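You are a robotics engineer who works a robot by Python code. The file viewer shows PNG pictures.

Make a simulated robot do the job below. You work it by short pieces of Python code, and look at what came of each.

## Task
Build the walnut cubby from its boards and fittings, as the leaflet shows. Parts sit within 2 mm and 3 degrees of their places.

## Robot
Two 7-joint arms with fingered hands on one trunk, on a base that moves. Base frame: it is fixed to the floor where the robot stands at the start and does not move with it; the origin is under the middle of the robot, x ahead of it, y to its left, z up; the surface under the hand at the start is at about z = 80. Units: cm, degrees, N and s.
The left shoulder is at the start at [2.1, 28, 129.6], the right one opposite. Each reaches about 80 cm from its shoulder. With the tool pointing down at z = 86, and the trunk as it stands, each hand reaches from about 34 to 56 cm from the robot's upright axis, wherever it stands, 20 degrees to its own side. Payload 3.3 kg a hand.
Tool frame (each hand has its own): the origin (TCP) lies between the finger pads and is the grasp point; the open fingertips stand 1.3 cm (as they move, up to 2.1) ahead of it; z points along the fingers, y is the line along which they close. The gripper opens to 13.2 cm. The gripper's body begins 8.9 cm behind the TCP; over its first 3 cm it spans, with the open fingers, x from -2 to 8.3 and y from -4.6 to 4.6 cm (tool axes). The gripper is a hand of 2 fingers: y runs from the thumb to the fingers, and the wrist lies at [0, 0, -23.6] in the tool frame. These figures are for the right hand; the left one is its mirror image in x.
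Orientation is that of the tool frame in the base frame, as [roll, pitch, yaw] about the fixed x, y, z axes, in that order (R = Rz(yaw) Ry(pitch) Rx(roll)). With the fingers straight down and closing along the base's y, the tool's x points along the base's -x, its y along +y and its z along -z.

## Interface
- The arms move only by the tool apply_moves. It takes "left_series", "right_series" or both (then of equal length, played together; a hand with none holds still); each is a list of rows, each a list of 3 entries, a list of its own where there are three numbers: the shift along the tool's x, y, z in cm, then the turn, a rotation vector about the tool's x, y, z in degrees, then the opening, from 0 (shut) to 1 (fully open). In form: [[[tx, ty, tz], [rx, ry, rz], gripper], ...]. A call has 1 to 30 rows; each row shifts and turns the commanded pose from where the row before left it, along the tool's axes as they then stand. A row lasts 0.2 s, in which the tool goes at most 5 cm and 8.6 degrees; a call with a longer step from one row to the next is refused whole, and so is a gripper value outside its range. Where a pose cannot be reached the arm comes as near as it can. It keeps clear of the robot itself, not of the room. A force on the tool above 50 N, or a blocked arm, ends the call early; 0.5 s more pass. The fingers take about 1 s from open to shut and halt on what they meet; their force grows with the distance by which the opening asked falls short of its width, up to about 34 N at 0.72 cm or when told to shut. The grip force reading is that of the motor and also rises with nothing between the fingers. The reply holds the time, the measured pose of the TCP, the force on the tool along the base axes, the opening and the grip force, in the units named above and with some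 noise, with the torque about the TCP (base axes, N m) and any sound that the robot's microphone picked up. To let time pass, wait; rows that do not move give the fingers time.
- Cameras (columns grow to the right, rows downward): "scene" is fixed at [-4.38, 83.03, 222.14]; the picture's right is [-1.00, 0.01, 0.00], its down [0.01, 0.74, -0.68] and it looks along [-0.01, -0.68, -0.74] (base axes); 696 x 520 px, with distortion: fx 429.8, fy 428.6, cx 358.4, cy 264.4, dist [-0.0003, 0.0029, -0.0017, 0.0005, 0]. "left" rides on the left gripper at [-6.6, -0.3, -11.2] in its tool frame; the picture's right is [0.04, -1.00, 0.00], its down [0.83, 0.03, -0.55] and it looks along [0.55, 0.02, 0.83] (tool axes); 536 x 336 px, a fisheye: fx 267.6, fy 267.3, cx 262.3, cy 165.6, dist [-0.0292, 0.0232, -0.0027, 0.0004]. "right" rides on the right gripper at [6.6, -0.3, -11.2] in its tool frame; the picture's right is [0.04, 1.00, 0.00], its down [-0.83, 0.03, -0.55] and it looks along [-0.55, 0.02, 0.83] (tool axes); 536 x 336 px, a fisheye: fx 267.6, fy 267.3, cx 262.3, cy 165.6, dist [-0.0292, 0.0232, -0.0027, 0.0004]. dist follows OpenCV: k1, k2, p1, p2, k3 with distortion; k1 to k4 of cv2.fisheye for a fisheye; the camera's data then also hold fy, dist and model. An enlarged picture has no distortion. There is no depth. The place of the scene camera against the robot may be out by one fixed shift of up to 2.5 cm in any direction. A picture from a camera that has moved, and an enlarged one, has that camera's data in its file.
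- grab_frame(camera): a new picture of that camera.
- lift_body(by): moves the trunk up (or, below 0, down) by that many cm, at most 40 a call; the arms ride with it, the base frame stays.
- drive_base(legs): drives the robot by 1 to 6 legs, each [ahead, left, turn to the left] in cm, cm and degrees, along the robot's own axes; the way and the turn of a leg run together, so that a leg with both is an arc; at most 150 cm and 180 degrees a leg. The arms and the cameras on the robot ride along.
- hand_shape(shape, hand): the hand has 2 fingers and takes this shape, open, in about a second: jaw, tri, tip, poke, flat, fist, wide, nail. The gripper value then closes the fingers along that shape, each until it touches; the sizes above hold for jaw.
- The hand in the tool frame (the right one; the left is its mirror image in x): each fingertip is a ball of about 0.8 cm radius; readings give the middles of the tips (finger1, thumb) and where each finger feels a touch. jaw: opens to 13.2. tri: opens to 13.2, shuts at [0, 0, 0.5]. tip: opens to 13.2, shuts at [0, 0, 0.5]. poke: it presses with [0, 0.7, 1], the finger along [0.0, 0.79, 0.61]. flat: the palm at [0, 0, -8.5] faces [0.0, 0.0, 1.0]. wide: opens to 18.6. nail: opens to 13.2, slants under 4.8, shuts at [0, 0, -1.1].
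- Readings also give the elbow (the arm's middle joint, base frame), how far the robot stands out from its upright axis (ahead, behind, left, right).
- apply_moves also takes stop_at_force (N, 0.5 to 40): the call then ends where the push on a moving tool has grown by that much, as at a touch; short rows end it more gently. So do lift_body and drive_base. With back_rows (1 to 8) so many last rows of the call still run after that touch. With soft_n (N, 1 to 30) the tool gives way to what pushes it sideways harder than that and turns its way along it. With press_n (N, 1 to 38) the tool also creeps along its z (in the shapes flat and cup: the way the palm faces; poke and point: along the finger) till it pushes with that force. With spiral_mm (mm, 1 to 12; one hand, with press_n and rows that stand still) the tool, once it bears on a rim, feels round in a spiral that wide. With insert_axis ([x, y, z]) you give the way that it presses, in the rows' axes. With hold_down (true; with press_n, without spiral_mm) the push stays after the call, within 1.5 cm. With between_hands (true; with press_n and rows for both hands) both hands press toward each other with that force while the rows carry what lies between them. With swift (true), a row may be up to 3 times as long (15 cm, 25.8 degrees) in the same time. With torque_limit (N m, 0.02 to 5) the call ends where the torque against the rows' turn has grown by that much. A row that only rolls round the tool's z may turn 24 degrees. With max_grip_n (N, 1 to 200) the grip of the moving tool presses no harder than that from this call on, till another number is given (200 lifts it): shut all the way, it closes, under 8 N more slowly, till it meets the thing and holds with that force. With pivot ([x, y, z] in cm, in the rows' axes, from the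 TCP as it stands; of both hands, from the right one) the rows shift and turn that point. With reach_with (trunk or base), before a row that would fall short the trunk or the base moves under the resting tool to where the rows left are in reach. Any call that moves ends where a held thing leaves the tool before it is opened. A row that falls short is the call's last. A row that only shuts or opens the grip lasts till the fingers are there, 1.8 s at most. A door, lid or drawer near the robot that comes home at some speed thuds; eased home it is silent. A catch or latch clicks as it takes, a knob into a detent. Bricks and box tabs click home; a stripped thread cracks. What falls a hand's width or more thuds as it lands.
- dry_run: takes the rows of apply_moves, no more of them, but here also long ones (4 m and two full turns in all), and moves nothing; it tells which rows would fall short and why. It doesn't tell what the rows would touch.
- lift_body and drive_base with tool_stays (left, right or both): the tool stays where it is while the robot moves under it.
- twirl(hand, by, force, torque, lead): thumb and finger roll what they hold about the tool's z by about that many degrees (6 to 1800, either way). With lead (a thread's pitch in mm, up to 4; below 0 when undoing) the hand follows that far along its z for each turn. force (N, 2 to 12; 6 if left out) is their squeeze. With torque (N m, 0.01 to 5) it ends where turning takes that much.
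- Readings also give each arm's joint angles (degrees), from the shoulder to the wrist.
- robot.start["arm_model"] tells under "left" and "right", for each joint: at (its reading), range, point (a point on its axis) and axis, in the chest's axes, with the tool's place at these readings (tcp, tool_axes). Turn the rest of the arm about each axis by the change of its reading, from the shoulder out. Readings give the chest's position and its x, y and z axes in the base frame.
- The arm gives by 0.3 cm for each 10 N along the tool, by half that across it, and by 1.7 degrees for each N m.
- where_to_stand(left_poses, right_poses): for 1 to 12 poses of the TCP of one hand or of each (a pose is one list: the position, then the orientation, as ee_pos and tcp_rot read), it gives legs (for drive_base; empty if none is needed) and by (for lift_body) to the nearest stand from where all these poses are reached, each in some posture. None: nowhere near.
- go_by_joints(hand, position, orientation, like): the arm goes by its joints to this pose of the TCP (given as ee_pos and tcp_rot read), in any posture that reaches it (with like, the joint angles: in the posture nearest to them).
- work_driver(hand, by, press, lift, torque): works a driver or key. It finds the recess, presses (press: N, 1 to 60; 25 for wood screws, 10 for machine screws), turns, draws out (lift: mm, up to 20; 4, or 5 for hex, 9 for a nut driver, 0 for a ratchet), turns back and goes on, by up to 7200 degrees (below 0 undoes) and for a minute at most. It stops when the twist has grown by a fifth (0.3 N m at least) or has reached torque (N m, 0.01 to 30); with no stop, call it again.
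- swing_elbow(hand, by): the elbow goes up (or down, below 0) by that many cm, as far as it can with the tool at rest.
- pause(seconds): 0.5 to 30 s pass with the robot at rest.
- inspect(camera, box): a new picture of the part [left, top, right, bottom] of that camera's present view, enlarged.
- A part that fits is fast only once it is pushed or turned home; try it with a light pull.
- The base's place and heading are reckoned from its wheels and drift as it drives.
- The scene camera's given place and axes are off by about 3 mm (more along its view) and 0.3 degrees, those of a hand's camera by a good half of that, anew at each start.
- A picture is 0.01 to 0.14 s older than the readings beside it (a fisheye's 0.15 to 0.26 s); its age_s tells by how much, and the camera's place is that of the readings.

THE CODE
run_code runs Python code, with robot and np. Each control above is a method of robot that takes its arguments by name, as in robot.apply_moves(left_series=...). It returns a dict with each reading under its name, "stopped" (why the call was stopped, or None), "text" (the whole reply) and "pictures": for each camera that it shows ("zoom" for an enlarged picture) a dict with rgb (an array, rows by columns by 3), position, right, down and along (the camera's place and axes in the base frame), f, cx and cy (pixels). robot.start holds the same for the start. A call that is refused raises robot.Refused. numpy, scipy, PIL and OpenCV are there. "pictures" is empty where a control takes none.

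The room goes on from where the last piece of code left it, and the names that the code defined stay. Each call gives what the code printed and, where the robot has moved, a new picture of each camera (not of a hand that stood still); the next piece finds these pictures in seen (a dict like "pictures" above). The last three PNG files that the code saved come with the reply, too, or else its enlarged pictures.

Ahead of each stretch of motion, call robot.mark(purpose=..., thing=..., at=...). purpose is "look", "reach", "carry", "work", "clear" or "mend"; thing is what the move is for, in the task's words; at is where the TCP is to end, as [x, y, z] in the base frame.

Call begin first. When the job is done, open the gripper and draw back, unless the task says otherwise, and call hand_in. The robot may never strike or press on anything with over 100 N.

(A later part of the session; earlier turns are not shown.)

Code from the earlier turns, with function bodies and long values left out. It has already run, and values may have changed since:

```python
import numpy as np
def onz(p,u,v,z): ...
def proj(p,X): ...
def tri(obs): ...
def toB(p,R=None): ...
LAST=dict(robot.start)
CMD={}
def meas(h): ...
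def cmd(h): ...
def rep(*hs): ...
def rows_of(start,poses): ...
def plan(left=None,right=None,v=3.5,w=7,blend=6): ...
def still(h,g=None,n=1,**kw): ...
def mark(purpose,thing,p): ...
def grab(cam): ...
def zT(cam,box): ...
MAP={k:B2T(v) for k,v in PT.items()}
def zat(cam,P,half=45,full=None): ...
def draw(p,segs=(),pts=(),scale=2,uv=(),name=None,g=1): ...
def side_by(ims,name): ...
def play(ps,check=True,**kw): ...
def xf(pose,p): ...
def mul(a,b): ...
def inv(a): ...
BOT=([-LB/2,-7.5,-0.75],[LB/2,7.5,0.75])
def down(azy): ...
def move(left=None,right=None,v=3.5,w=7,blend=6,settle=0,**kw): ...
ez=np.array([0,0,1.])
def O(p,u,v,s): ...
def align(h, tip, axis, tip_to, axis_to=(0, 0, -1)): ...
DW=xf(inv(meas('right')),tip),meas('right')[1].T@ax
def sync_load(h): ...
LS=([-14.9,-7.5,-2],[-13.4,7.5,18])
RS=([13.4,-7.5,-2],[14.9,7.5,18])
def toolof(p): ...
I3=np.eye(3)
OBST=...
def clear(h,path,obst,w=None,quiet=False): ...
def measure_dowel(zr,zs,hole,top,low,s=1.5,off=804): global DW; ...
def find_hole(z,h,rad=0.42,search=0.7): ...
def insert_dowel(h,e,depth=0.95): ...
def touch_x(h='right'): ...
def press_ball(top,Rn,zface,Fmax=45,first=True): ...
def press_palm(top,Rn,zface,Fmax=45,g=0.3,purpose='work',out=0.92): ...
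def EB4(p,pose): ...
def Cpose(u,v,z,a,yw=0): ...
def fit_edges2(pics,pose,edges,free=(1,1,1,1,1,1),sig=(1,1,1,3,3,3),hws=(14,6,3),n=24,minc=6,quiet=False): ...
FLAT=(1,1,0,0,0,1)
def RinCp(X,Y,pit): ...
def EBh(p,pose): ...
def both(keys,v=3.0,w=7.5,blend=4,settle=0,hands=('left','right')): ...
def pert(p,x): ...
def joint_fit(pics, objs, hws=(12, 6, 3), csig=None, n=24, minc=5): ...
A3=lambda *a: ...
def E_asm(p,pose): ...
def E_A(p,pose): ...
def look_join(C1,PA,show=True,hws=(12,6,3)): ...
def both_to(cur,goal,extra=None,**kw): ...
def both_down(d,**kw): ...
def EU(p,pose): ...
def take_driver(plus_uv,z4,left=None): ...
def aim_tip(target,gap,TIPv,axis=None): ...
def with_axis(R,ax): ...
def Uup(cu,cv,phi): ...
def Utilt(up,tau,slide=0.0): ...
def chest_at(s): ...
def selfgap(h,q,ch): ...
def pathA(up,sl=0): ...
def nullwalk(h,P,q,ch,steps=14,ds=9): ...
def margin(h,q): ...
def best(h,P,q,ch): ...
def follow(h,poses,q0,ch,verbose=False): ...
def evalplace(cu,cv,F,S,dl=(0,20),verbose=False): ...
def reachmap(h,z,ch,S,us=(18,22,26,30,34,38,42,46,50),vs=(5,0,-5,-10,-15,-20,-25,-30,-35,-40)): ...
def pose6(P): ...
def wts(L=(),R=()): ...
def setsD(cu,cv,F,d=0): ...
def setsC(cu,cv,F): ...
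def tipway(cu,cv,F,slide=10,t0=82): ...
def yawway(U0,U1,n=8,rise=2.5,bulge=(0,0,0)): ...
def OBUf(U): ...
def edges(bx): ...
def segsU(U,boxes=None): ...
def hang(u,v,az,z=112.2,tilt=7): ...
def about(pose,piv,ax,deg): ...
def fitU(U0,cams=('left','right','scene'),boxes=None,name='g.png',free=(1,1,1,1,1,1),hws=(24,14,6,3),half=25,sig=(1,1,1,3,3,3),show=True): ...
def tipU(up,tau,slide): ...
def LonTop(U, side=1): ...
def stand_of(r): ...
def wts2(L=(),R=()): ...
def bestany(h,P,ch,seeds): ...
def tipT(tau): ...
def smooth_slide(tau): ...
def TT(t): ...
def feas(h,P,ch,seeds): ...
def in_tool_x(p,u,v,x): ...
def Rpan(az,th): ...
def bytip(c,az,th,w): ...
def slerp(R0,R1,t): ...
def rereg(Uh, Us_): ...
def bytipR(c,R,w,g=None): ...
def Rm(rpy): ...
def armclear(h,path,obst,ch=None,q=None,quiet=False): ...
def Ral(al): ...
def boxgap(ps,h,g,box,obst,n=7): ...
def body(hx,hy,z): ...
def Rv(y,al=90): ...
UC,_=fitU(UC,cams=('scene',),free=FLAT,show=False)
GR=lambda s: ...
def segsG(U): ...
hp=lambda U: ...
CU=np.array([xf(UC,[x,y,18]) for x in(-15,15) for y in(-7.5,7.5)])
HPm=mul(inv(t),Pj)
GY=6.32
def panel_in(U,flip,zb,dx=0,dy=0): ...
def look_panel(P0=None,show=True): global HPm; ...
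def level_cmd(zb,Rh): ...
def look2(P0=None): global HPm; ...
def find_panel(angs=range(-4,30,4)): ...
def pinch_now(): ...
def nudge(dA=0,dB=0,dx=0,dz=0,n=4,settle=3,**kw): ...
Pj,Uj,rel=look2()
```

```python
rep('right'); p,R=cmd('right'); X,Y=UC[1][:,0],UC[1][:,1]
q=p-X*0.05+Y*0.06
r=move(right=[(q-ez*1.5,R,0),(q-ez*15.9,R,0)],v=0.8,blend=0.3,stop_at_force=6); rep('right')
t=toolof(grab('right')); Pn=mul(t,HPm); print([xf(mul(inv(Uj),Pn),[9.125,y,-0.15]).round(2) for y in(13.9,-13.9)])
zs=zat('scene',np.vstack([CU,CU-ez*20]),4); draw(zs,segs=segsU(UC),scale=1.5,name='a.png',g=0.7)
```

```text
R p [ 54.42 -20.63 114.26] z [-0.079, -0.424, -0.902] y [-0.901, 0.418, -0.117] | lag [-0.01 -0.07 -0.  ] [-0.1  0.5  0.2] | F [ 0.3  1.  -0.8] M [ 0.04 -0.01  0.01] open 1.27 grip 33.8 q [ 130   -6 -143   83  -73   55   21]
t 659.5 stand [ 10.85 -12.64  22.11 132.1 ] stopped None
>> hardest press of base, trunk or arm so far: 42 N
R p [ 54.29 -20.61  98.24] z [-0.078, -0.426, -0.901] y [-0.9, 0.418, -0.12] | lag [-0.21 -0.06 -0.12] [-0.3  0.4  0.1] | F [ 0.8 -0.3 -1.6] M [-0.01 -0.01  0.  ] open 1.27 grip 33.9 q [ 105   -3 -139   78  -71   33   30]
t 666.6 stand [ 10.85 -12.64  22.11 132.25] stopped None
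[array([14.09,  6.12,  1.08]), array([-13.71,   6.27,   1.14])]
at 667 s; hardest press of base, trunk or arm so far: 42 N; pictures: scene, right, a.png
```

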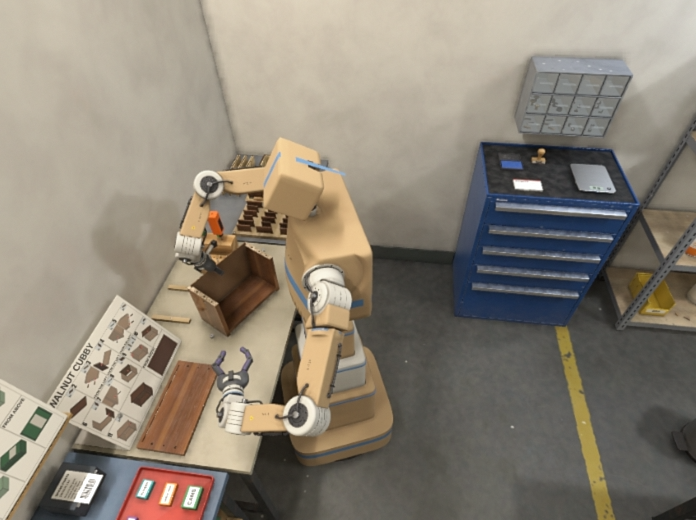

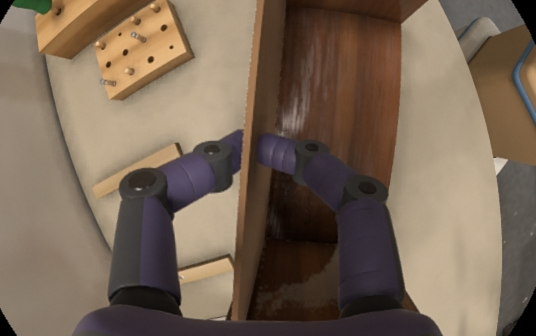

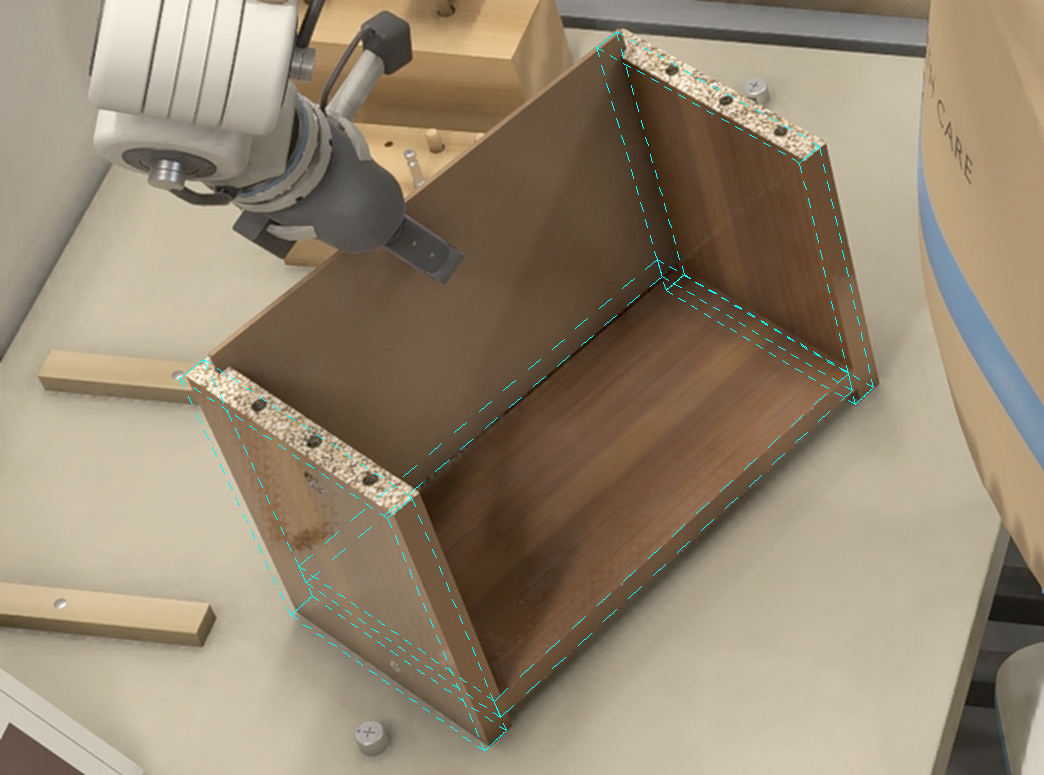

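```python
p,R=cmd('right')
r=play({'right':[(p-ez*0.2*(i+1),R,0) for i in range(8)]+[(p-ez*1.6,R,0)]},check=False,stop_at_force=6); rep('right')
t=toolof(grab('right')); Pn=mul(t,HPm); print([xf(mul(inv(Uj),Pn),[9.125,y,-0.15]).round(2) for y in(13.9,-13.9)])
UC,_=fitU(UC,cams=('scene',),free=FLAT,show=False)
sA=zat('scene',[xf(UC,[13.8,GY,18.0])],7); sB=zat('scene',[xf(UC,[-13.8,GY,18.0])],7)
side_by([draw(x,scale=1.3,pts=[xf(UC,[s*13.9,GY-0.15,zz]) for s in(1,-1) for zz in(18.4,19.0)],g=0.7) for x in(sA,sB)],'a.png')
```

```text
>> hardest press of base, trunk or arm so far: 42 N
>> stopped in row 7 (right hand): the force on the tool changed by as much as was asked; the commanded pose now lies on the row's line, as far along as the tool got
R p [ 54.29 -20.88  97.35] z [-0.077, -0.427, -0.901] y [-0.9, 0.419, -0.122] | lag [0. 0. 0.] [0. 0. 0.] | F [-0.   0.3  1. ] M [0.01 0.02 0.02] open 1.28 grip 33.5 q [ 104   -3 -139   77  -70   32   30]
t 668.6 stand [ 10.85 -12.64  22.11 132.25] stopped stopped in row 7 (right hand): the force on the tool changed by as much as was asked; the commanded pose now lies on the row's line, as far along as the tool got
[array([14.05,  6.27,  0.15]), array([-13.75,   6.37,   0.26])]
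fit: d [-0.27 -0.22  0.    0.    0.    0.  ] inliers 242/244
at 669 s; hardest press of base, trunk or arm so far: 42 N; pictures: scene, right, a.png
```

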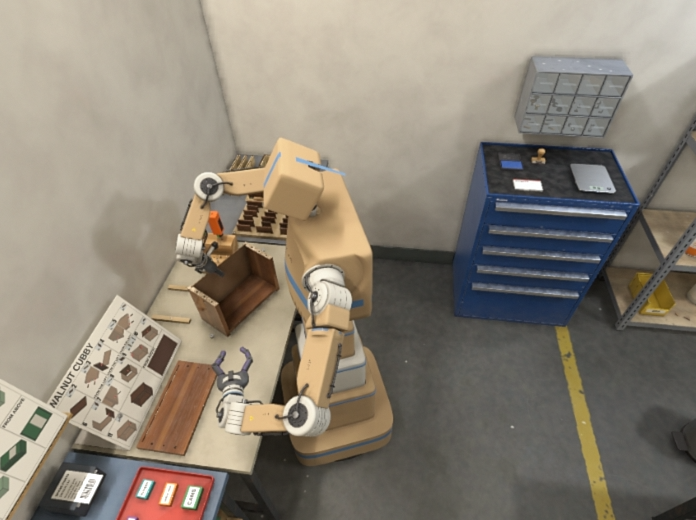

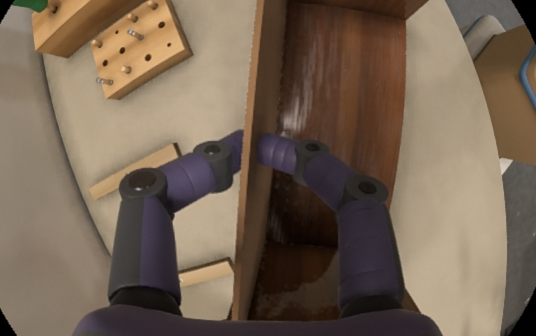

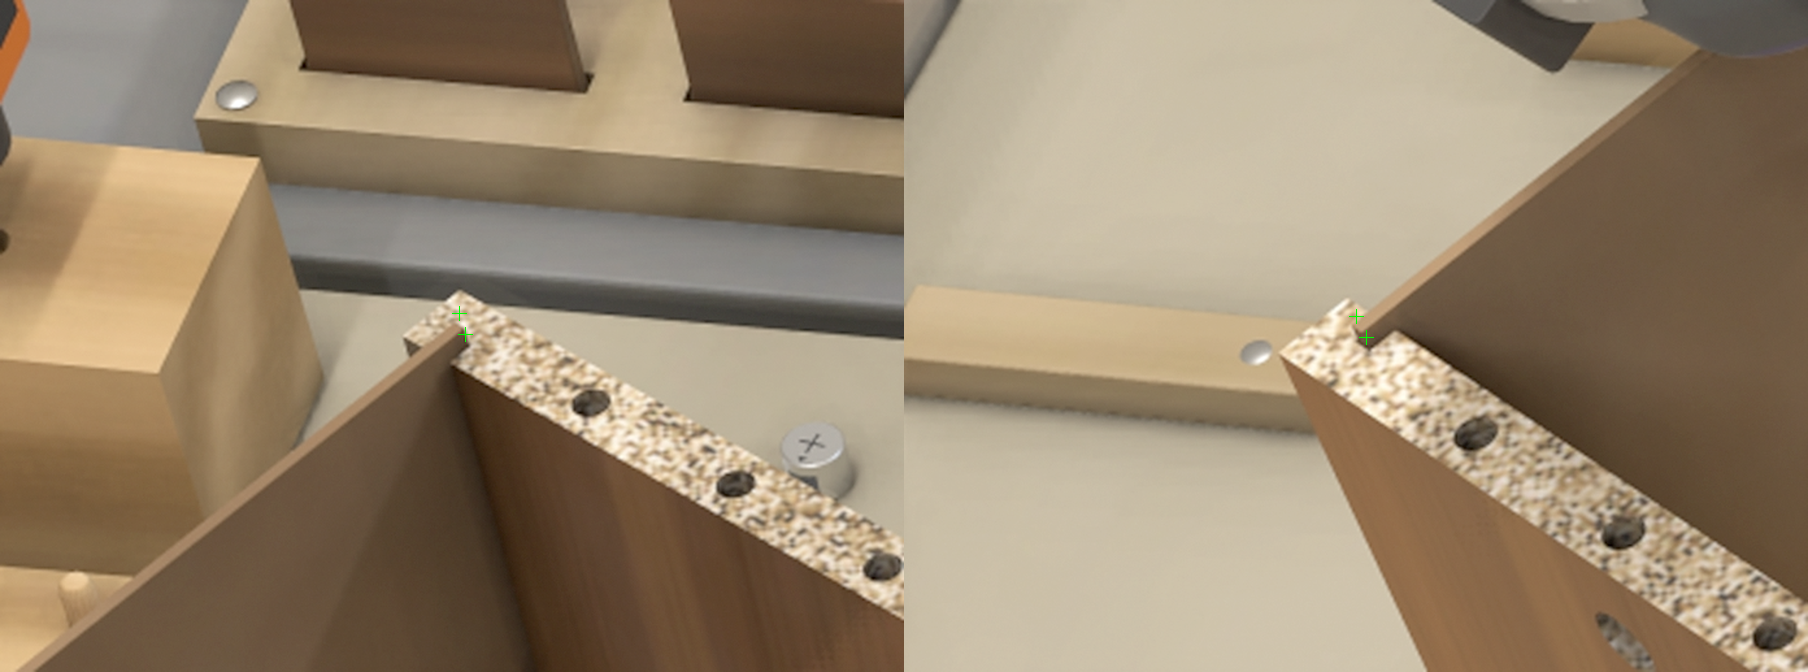

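```python
PANB=([-13.9,6.17,0.15],[13.9,6.47,18.4])
def OBUf(U): return {'bot':(U,BOT),'B':(U,LS),'A':(U,RS),'panel':(U,PANB)}
ob=dict(OBST); ob.update(OBUf(UC))
EH=[A3(64.24,-35.43,83.08),A3(61.24,-38.45,83.08),A3(67.25,-38.43,83.08),A3(70.25,-38.43,83.08)]
def holder_shift(show=True):
    full=grab('right'); ds=[]; ims=[]
    for h in EH:
        u,v=proj(full,h)[0]
        if not(15<u<520 and 15<v<300): continue
        z=zT('right',[u-22,v-22,u+22,v+22]); P_,sz=find_hole(z,h)
        if P_ is not None and 0.6<sz.max()<1.0 and sz.min()>0.5: ds.append(P_-h); ims.append(draw(z,pts=[P_],scale=0.5))
    print('holder shifts',np.round(ds,2).tolist())
    return np.median(ds,0) if ds else None
def to_dowel(P,az,via=()):
    pd=np.array([P[0],P[1],84.55]); R=down(az); mark('reach','dowel',pd)
    ps=plan(right=list(via)+[(pd+ez*7,R,0.13),(pd+ez*1.3,R)],blend=4); ps['right']+=[ps['right'][-1]]*2
    o=clear('right',ps['right'][2:],ob); a=armclear('right',ps['right'][2::2],ob)
    if min(v[0] for k,v in o.items() if k not in('holder',))<0.3 or min(v[0] for v in a.values())<1.0: print('NOT MOVING'); return None
    play(ps); d=holder_shift(); z=zT('right',[222,85,302,165]); draw(z,pts=[A3(P[0],P[1],84.47)+(d if d is not None else 0),xf(toolof(z),[0,0,1.38])],scale=1.3,name='pick.png'); return d
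p,R=cmd('right'); mark('clear','back panel',p-R[:,2]*6)
play({'right':[(p,R,0.2)]},check=False)
via=[(p-R[:,2]*5.5+ez*1.5,R,0.2),(A3(63,-28,103),slerp(R,down(135),0.7),0.16)]
d=to_dowel(MAP['d22'],135,via); rep('right'); print(DW)
```

```text
>> hardest press of base, trunk or arm so far: 42 N
right {'driver': (5.0, 12, [6.6, -0.3, -11.4]), 'holder': (1.4, 10, [0.0, 1.7, 0.5]), 'table': (4.4, 10, [0.0, 1.7, 0.5]), 'panel': (1.5, 0, [0.0, 2.1, 0.5])}
right arm {'driver': (7.8, 6)}
>> hardest press of base, trunk or arm so far: 42 N
holder shifts [[-0.05, 0.31, 0.0]]
R p [ 67.27 -35.2   85.93] z [-0.002, 0.0, -1.0] y [-0.705, 0.709, 0.002] | lag [0.04 0.19 0.08] [ 0.   0.1 -0.2] | F [-1.1 -0.1 -0.3] M [-0.01  0.03  0.01] open 1.77 grip 0.0 q [  83   37 -123   58  -54   13    5]
t 674.2 stand [ 10.85 -12.64  22.11 132.03] stopped None
(array([-0.21,  0.01,  2.88]), array([-0.02,  0.03,  1.  ]))
at 674 s; hardest press of base, trunk or arm so far: 42 N; pictures: scene, right, pick.png
```

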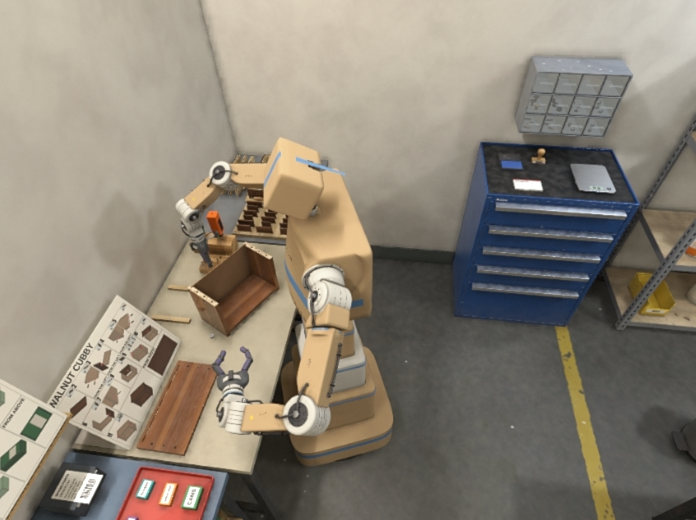

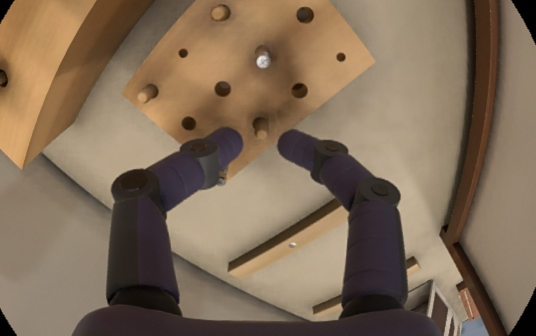

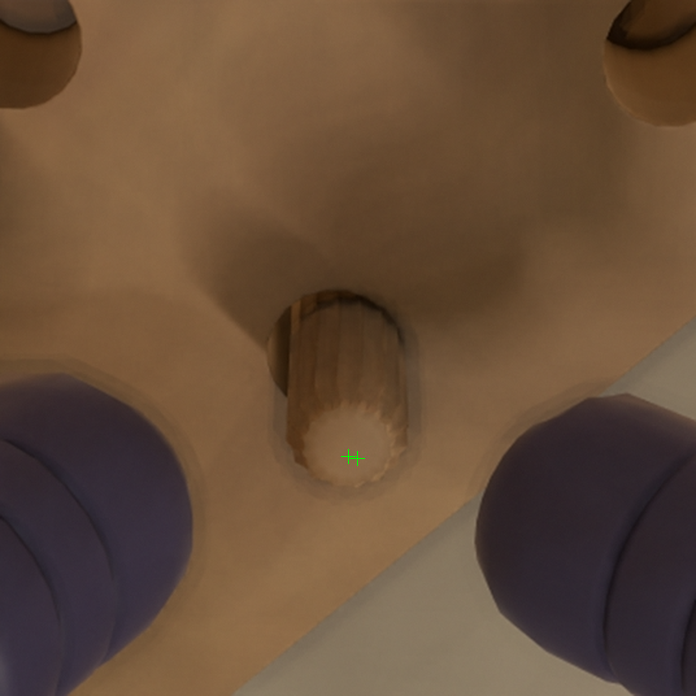

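```python
def grip_dowel(u,v,s=1.3):
    z=zT('right',[222,85,302,165]); t=toolof(z); top=onz(z,u/s,v/s,84.45); pd=np.r_[top[:2],84.55]; p,R=cmd('right'); tgt=p+(pd-t[0])
    move(right=[(tgt,R)],v=0.5,settle=1); print('at dowel',toolof(grab('right'))[0]-pd)
    still('right',0.0,max_grip_n=13,check=False); still('right',n=2,check=False); print(LAST['right_opening'],LAST['right_grip_force'],LAST.get('right_touch'))
    assert 0.3<LAST['right_opening']<1.0
def carry_up(h,Rx,mid):
    p,R=cmd('right'); mark('carry','dowel',h+ez*4.2); dr=(mid[-1][0]-h)*[1,1,0]; dr/=np.linalg.norm(dr)
    way=[(p+ez*3.0,R),(p+ez*8+[-1.5,1.5,0],R)]+mid+[(h+ez*5.6+dr*3.5,Rx),(h+ez*4.2,Rx)]
    ps=plan(right=way,blend=3); ps['right']+=[ps['right'][-1]]*3
    o=clear('right',[(x[0],x[1],0.06) for x in ps['right'][2:]],ob); a=armclear('right',ps['right'][2::2],ob); b=boxgap({'right':ps['right'][2:-5]},'right',(A3(0,0,0),I3),([-.4,-.4,0],[.4,.4,2.9]),OBUf(UC))
    if min(v[0] for v in o.values())<0.5 or min(v[0] for v in a.values())<1.0 or min(v[0] for v in b.values())<1.0: print('NOT MOVING'); return None,None
    play(ps); rep('right')
    z4=zT('right',[232,100,292,160]); zs=zat('scene',[h+ez*2],6); side_by([draw(z4,scale=1.5,pts=[h]),draw(zs,scale=1.5,pts=[h])],'a.png'); return z4,zs
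AZU=np.degrees(np.arctan2(UC[1][1,1],UC[1][0,1])); RxU=down(AZU+90); print(AZU)
grip_dowel(348,444)
hB2=xf(UC,[-14.15,3,18])
z4,zs=carry_up(hB2,RxU,[(A3(63,-22,103),down(95))])
```

```text
-28.39144018558647
>> hardest press of base, trunk or arm so far: 42 N
at dowel [ 0.02 -0.07  0.13]
>> hardest press of base, trunk or arm so far: 42 N
>> hardest press of base, trunk or arm so far: 42 N
0.39 13.2 [[0.01, 0.38, 0.52], [0.01, -0.43, 0.44]]
right {'B': (2.9, 16, [0.0, 1.2, 0.5]), 'panel': (3.4, 10, [0.0, 1.2, 0.5])}
right arm {}
held {'B': (2.6, 11), 'panel': (1.8, 10)}
>> hardest press of base, trunk or arm so far: 42 N
R p [ 57.78  -8.11 104.28] z [-0.001, 0.006, -1.0] y [0.474, 0.881, 0.005] | lag [0.23 0.18 0.03] [0.4 0.  0.1] | F [-1.1  0.6  0.3] M [ 0.01  0.01 -0.02] open 0.37 grip 13.2 q [ 107    5 -116   72  -71   23  118]
t 682.1 stand [ 10.85 -12.64  22.11 132.01] stopped None
at 682 s; hardest press of base, trunk or arm so far: 42 N; pictures: scene, right, a.png
```

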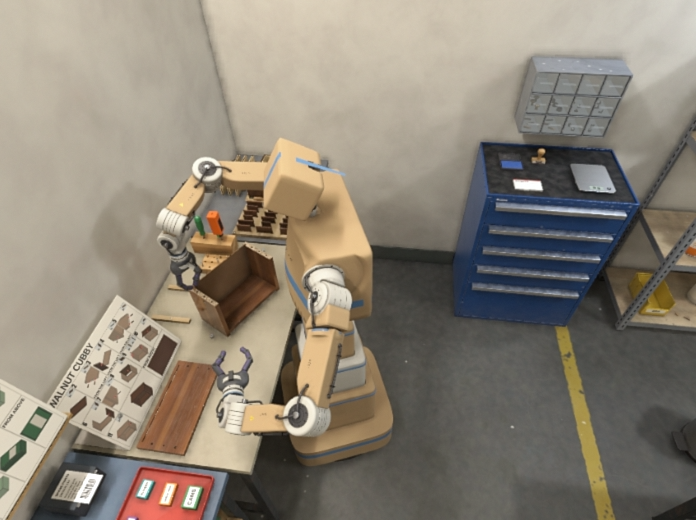

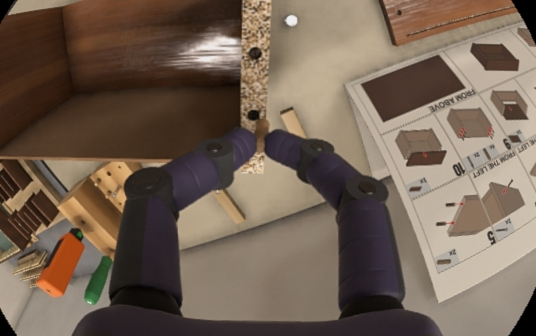

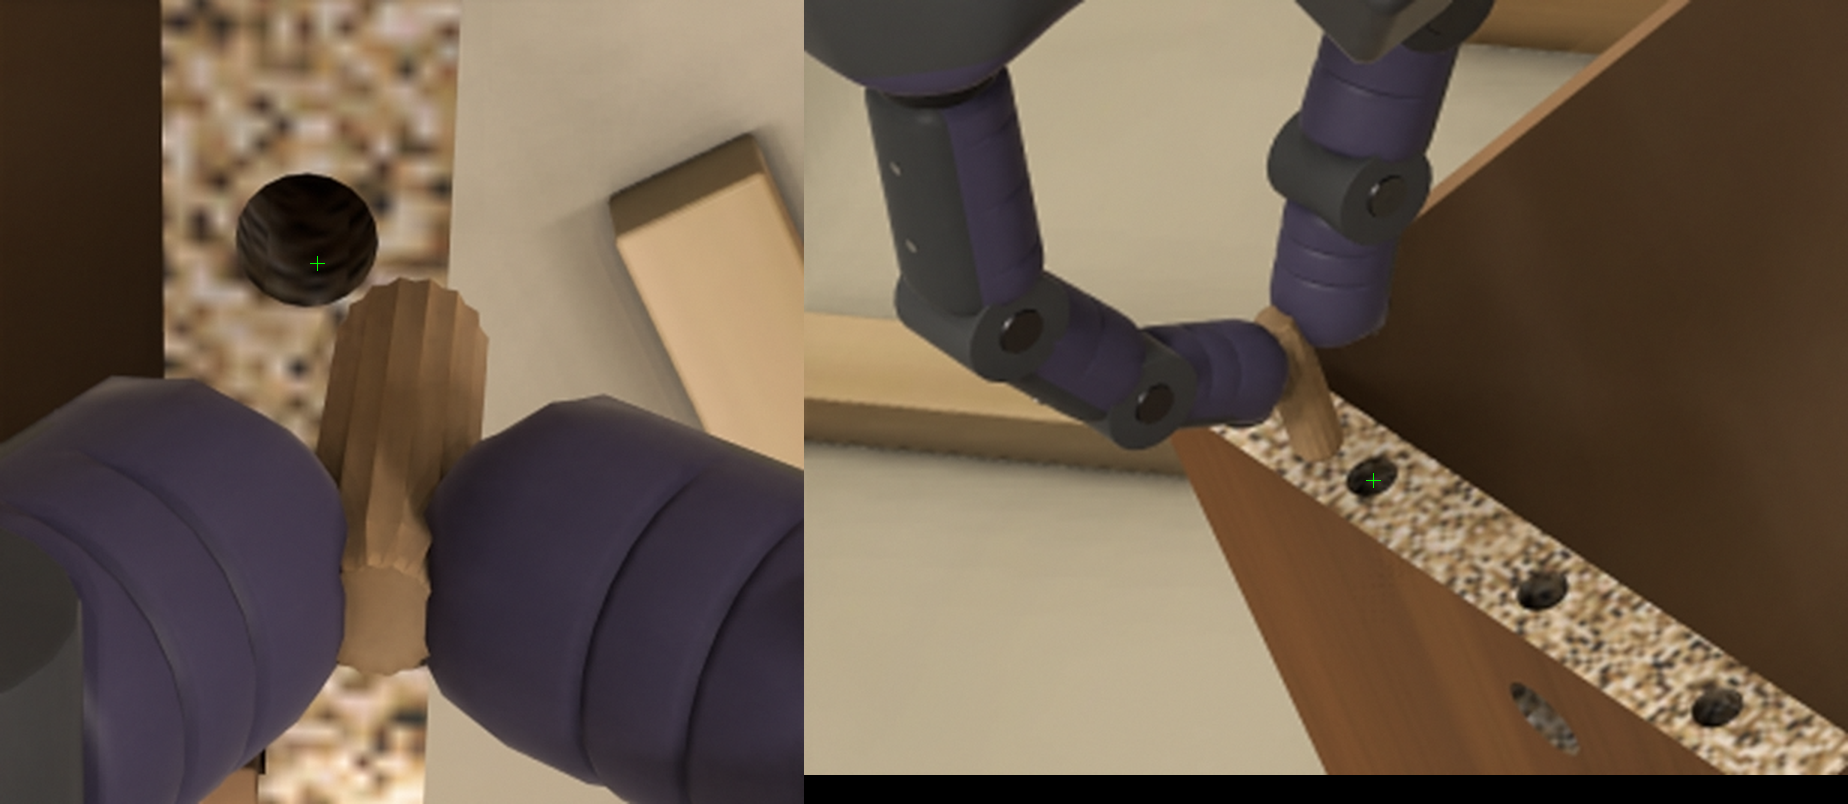

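```python
def start_dowel(hole,top,low):
    h=measure_dowel(z4,zs,hole,top,low); t=toolof(z4); tip=xf(t,DW[0]); ax=t[1]@DW[1]
    g_=align('right',tip,ax,h+ez*0.6); mark('carry','dowel',g_[0]-ez*1.3)
    move(right=[(g_[0],g_[1])],v=0.5,w=2,settle=2); t=toolof(grab('right')); e=xf(t,DW[0])-h; print('e',e)
    return h,insert_dowel(h,e)
h,_=start_dowel((307,240,1372,477),(384,617,1272,316),(409,350,1317,441))
```

```text
hole (array([ 57.4 ,  -8.22, 100.25]), [0.075, 0.075]) len 2.94 tip in tool [0.06 0.1  2.65] axis [-0.03  0.04  1.  ] top in tool [ 0.16 -0.02 -0.39] [0.124, 0.124] [0.099, 0.099]
>> hardest press of base, trunk or arm so far: 42 N
e [-0.06 -0.26  0.65]
>> hardest press of base, trunk or arm so far: 42 N
R p [ 57.54  -8.37 102.37] z [-0.048, -0.022, -0.999] y [0.477, 0.878, -0.042] | lag [0.07 0.09 0.44] [ 0.2 -0.1 -0.2] | F [-0.8 -0.   8.7] M [-0.02  0.04  0.03] open 0.43 grip 12.8 q [ 104    3 -118   66  -72   26  114]
t 685.3 stand [ 10.85 -12.64  22.11 132.08] stopped None
[[0.04, 0.4, 0.47], [0.06, -0.42, 0.38]]
tip-hole [ 0.01  0.04 -0.51]
at 685 s; hardest press of base, trunk or arm so far: 42 N; pictures: scene, right, a.png
```

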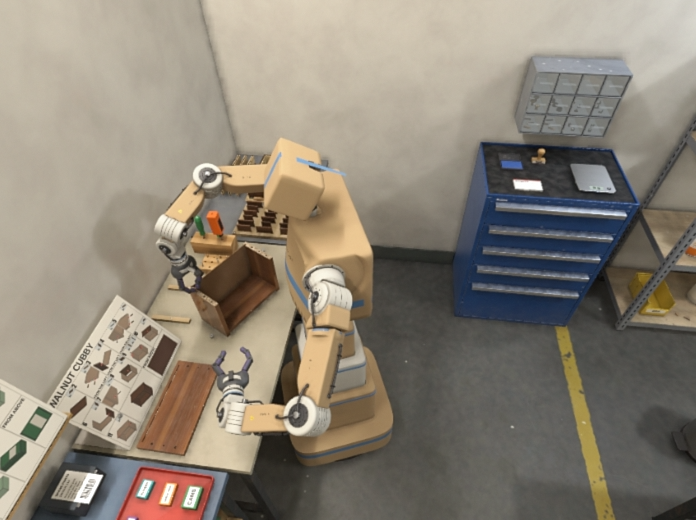

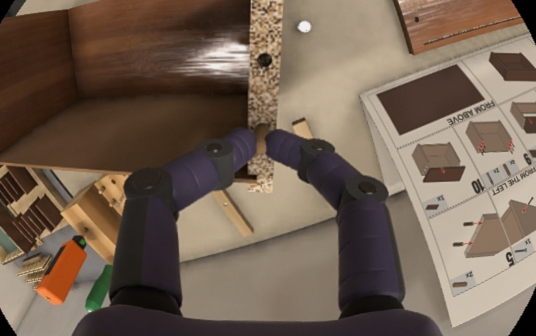

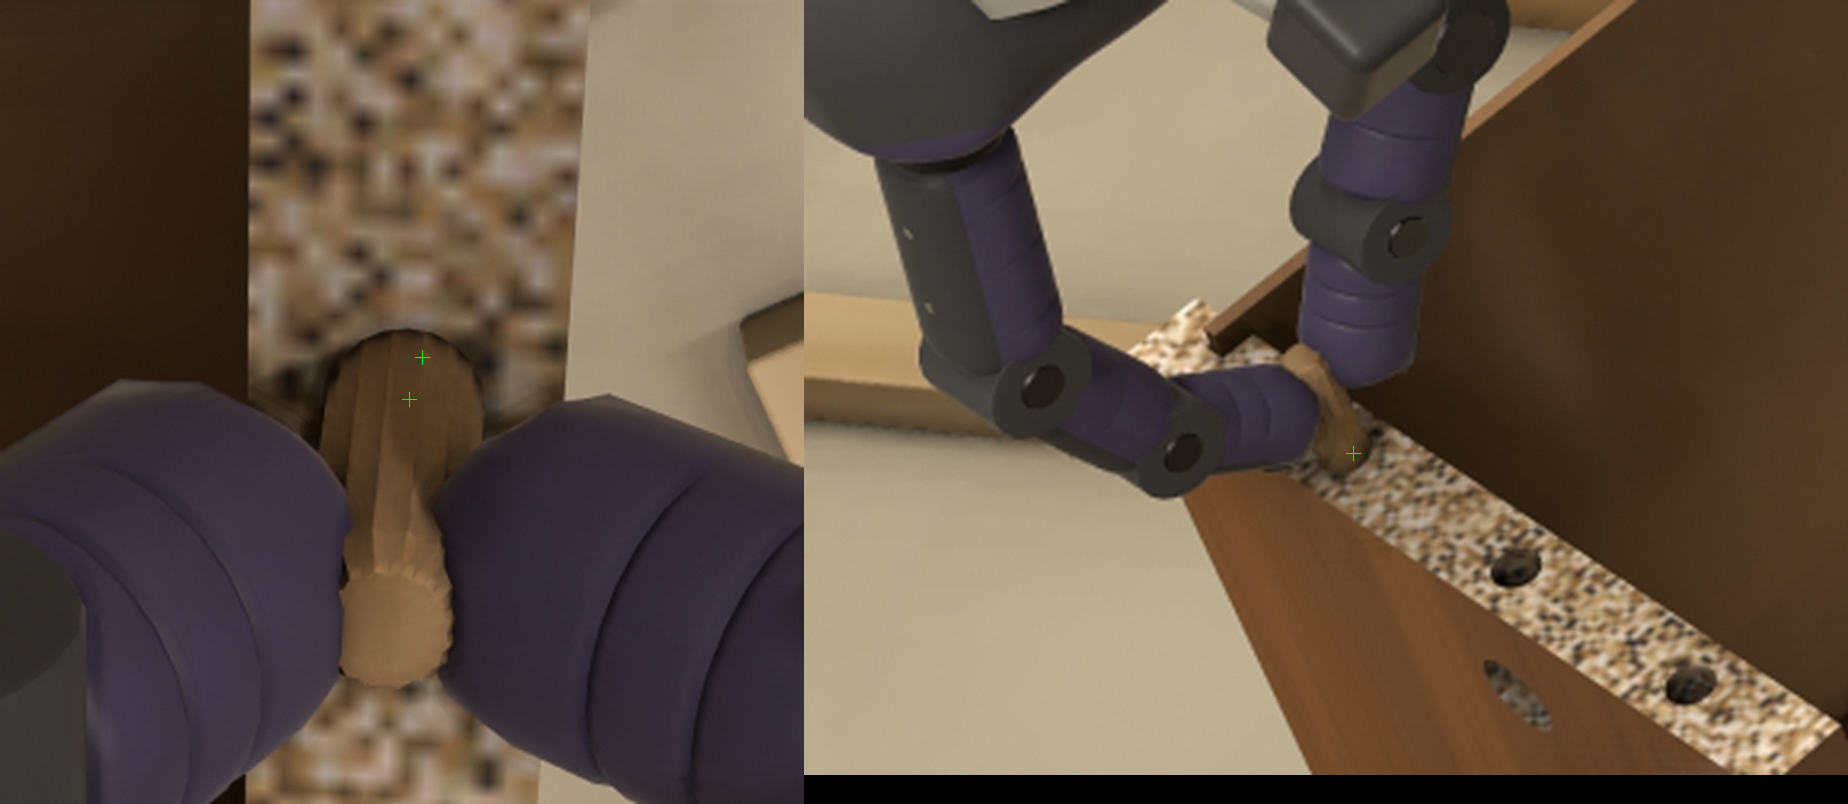

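```python
z5,zs5=_
top,err=tri([O(z5,394,628,1.5),O(zs5,1302-804,358,1.5)]); print(top,err,top-h)
```

```text
[ 57.47  -8.2  102.62] [0.052, 0.052] [0.07 0.02 2.37]
at 685 s; hardest press of base, trunk or arm so far: 42 N; pictures: none, as the robot has not moved
```

```python
def home_dowel(top,h):
    sync_load('right'); p,R=cmd('right'); play({'right':[(meas('right')[0],R,0.22)]},check=False)
    tp=np.r_[top[:2],100.0+(top[2]-h[2])-0.6]
    print(robot.dry_run(right_series=rows_of(cmd('right'),[(np.r_[top[:2],96],RxU,0.3),(np.r_[top[:2],90.5],RxU,0.3)]))['text'].split('\n')[0])
    press_palm(tp,RxU,100.05); t=toolof(grab('right')); print('palm level',t[0][2]+9.1-100.05)
home_dowel(top,h)
zs=zat('scene',[h+ez*2],14); zl=zat('left',[h+ez*1],20); side_by([draw(zs,scale=1.2),draw(zl,scale=1.3)],'a.png')
```

```text
>> hardest press of base, trunk or arm so far: 42 N
every row is in reach
>> hardest press of base, trunk or arm so far: 42 N
>> hardest press of base, trunk or arm so far: 42 N
>> stopped in row 6 (right hand): the force on the tool changed by as much as was asked; the commanded pose now lies on the row's line, as far along as the tool got
  touch: palm at 8.59 [ 0.02 -0.16] [ 0.31 -0.06  2.1 ]
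>> hardest press of base, trunk or arm so far: 42 N
  sank 0.12 [ 0.05 -0.03] F [ 0.64  0.49 13.3 ]
>> hardest press of base, trunk or arm so far: 42 N
  sank 0.58 [0.13 0.06] F [-0.26  1.18 22.9 ]
>> hardest press of base, trunk or arm so far: 42 N
  sank 0.94 [0.09 0.03] F [-1.24 -0.57 30.2 ]
>> hardest press of base, trunk or arm so far: 42 N
  sank 1.30 [0.11 0.06] F [-1.67 -1.83 37.3 ]
>> hardest press of base, trunk or arm so far: 42 N
  sank 1.39 [0.14 0.22] F [-2.38 -2.63 41.4 ]
>> hardest press of base, trunk or arm so far: 42 N
  sank 1.50 [0.22 0.15] F [-2.42 -2.34 41.5 ]
>> hardest press of base, trunk or arm so far: 42 N
  sank 1.55 [0.17 0.15] F [-2.93 -3.82 44.5 ]
palm level 0.6797806634639869
at 695 s; hardest press of base, trunk or arm so far: 42 N; pictures: scene, right, a.png
```

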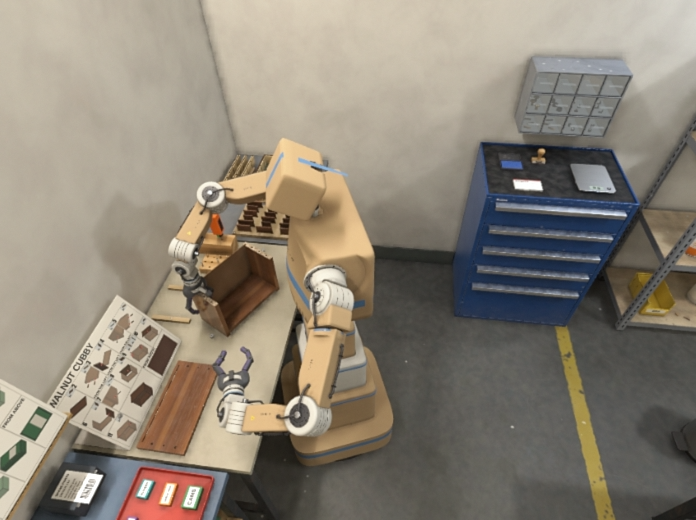

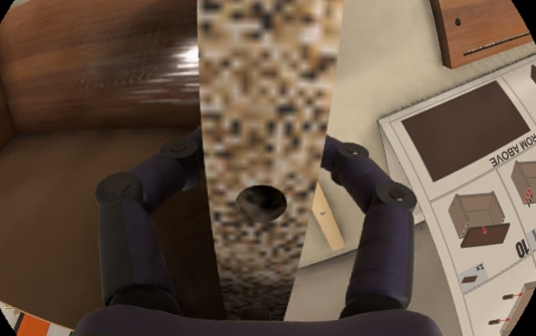

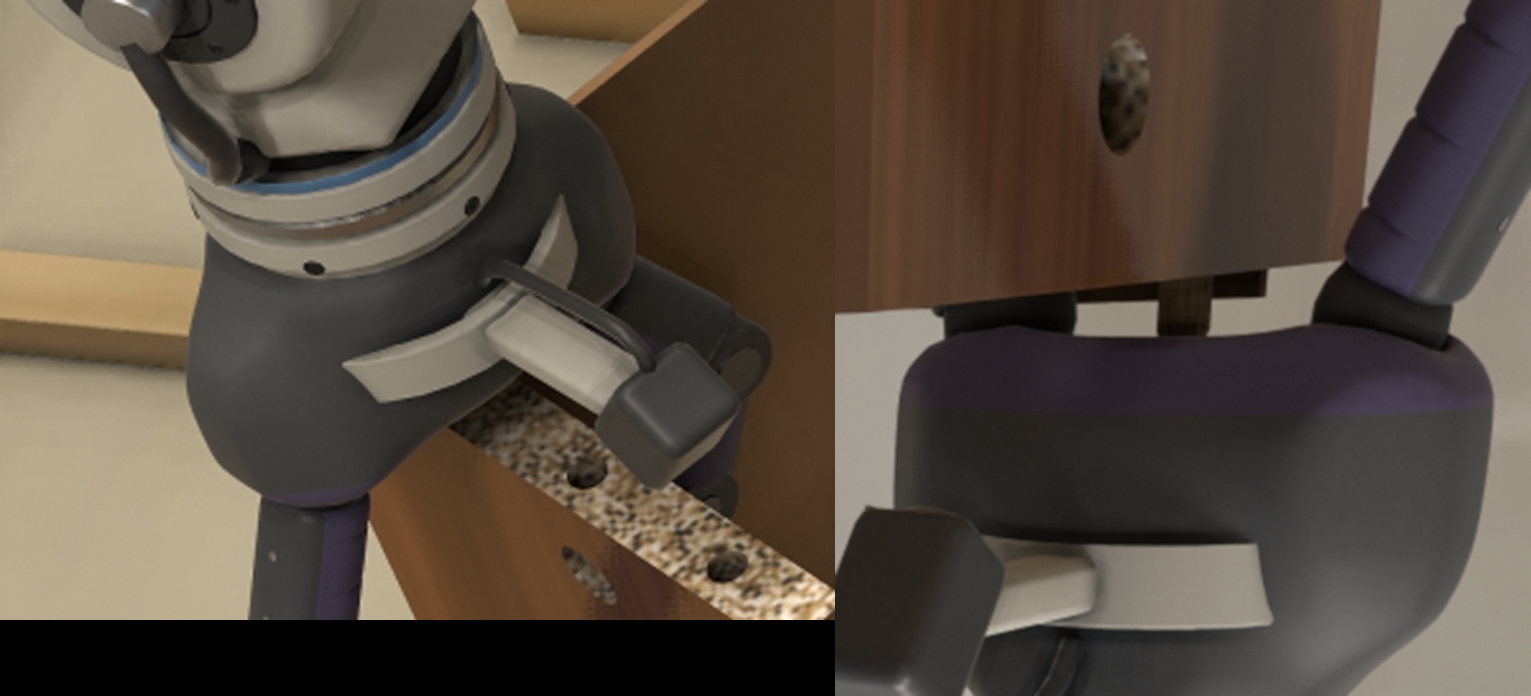

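```python
def off_dowel():
    p,R=cmd('right'); m=meas('right')[0]; mark('clear','dowel',np.r_[m[:2],104]); return [(np.r_[m[:2],m[2]+3],R,0.3),(np.r_[m[:2],106.5],R,0.28)]
via=off_dowel()+[(A3(66,-28,104),down(52),0.16)]
d=to_dowel(MAP['d30']+A3(-0.05,0.15,0),45,via); rep('right')
```

```text
right {'driver': (1.6, 16, [0.0, -4.3, -4.5]), 'manual': (2.7, 16, [-3.0, -0.3, -13.5]), 'stand': (1.8, 19, [0.0, -3.4, -2.5]), 'holder': (1.4, 17, [0.0, 1.7, 0.5]), 'table': (4.4, 17, [0.0, 1.7, 0.5]), 'B': (1.0, 1, [0.0, -2.7, 0.5]), 'panel': (2.3, 0, [0.0, -3.7, -1.5])}
right arm {'driver': (2.6, 9), 'manual': (3.9, 9)}
>> hardest press of base, trunk or arm so far: 42 N
holder shifts []
R p [ 69.94 -41.45  85.63] z [-0.014, -0.011, -1.0] y [0.704, 0.71, -0.017] | lag [-0.27 -0.18 -0.22] [-0.6  0.8  0.2] | F [0.2 0.3 0. ] M [0.01 0.02 0.  ] open 1.74 grip 0.1 q [  79   35 -127   39  -54   25   82]
t 699.9 stand [ 10.85 -12.64  22.11 131.97] stopped None
at 700 s; hardest press of base, trunk or arm so far: 42 N; pictures: scene, right, pick.png
```

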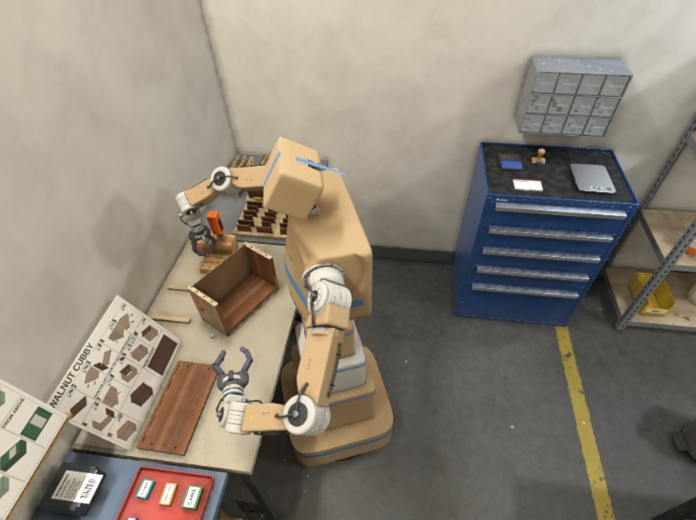

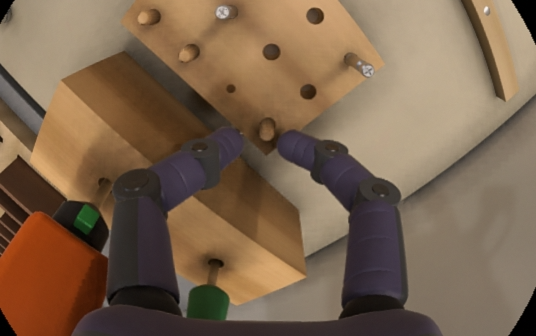

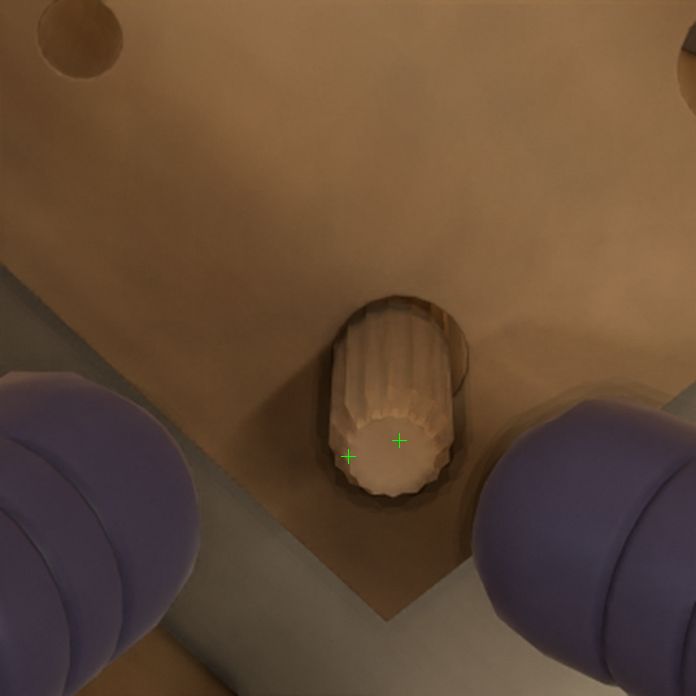

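```python
grip_dowel(390,453)
UC,_=fitU(UC,cams=('scene',),free=FLAT,show=False)
hB1=xf(UC,[-14.15,-5,18])
z4,zs=carry_up(hB1,RxU,[(A3(62,-24,104.5),down(55)),(A3(54,-12,106),RxU)])
```

```text
>> hardest press of base, trunk or arm so far: 42 N
at dowel [-0.2   0.08  0.07]
>> hardest press of base, trunk or arm so far: 42 N
>> hardest press of base, trunk or arm so far: 42 N
0.51 12.0 [[0.01, 0.51, 0.56], [-0.05, -0.34, 0.4]]
fit: d [ 0.04  0.02  0.    0.    0.   -0.14] inliers 248/249
right {'driver': (3.2, 0, [0.0, -4.1, -4.5]), 'manual': (5.8, 0, [0.0, -2.4, -10.7]), 'stand': (5.8, 0, [0.0, -1.2, 0.5]), 'B': (2.9, 17, [0.0, -1.2, 0.5]), 'panel': (3.6, 9, [0.0, 1.2, 0.5])}
right arm {'driver': (6.1, 0)}
held {'B': (2.6, 12), 'panel': (2.1, 9)}
>> hardest press of base, trunk or arm so far: 42 N
R p [ 50.71  -4.61 103.89] z [-0.014, -0.012, -1.0] y [0.475, 0.88, -0.017] | lag [ 0.13 -0.13 -0.36] [-0.7  0.8  0. ] | F [-0.2 -0.1 -0.2] M [-0.01  0.01 -0.01] open 0.51 grip 12.6 q [ 108   -1 -113   81  -70   22  132]
t 708.4 stand [ 10.85 -12.64  22.11 131.84] stopped None
at 708 s; hardest press of base, trunk or arm so far: 42 N; pictures: scene, right, a.png
```

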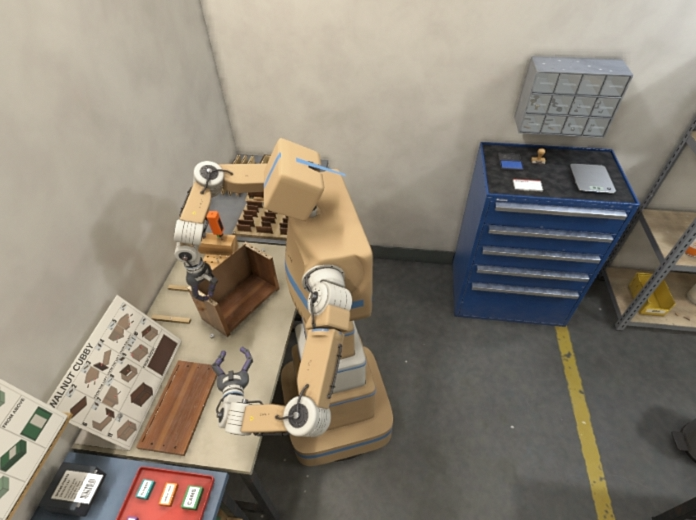

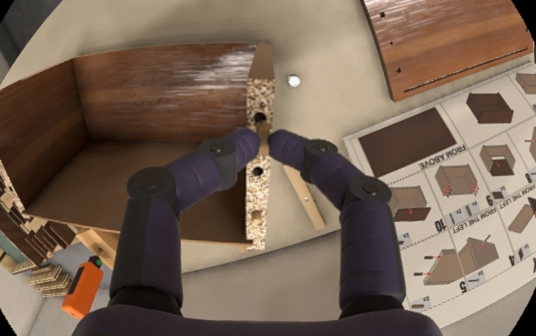

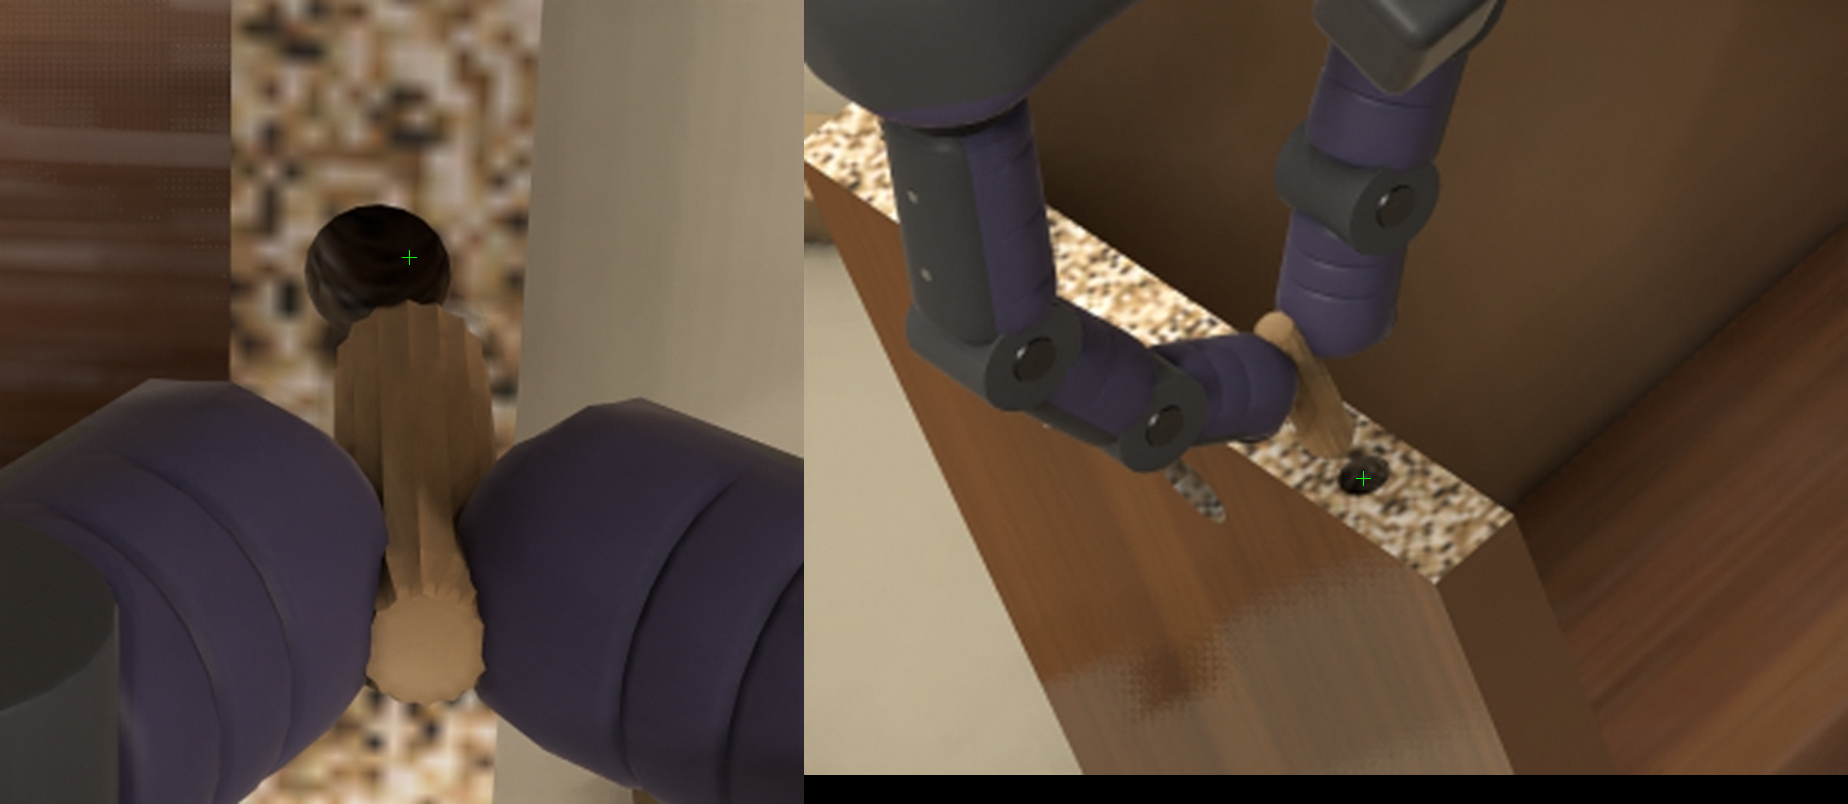

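```python
def sync2(h): CMD[h]=toB(*toolof(grab(h)))
sync2('right')
h,(z5,zs5)=start_dowel((378,271,1362,475),(426,645,1275,325),(413,372,1329,438))
```

```text
hole (array([50.7 , -4.7 , 99.83]), [0.042, 0.042]) len 2.86 tip in tool [-0.19  0.09  3.  ] axis [-0.01 -0.01  1.  ] top in tool [-0.17  0.13  0.04] [0.061, 0.061] [0.046, 0.046]
>> hardest press of base, trunk or arm so far: 42 N
e [-0.12 -0.02  0.54]
>> hardest press of base, trunk or arm so far: 42 N
R p [ 50.45  -4.58 102.41] z [-0.003, 0.009, -1.0] y [0.476, 0.88, 0.007] | lag [-0.16  0.13  0.46] [-0.4  0.2 -0.1] | F [-1.   0.4  9.1] M [-0.01 -0.   -0.01] open 0.6 grip 13.1 q [ 106    1 -113   84  -68   18  134]
t 711.8 stand [ 10.85 -12.64  22.11 131.94] stopped None
[[-0.26, 0.4, 0.36], [-0.22, -0.33, 0.41]]
tip-hole [-0.05  0.12 -0.25]
at 712 s; hardest press of base, trunk or arm so far: 42 N; pictures: scene, right, a.png
```

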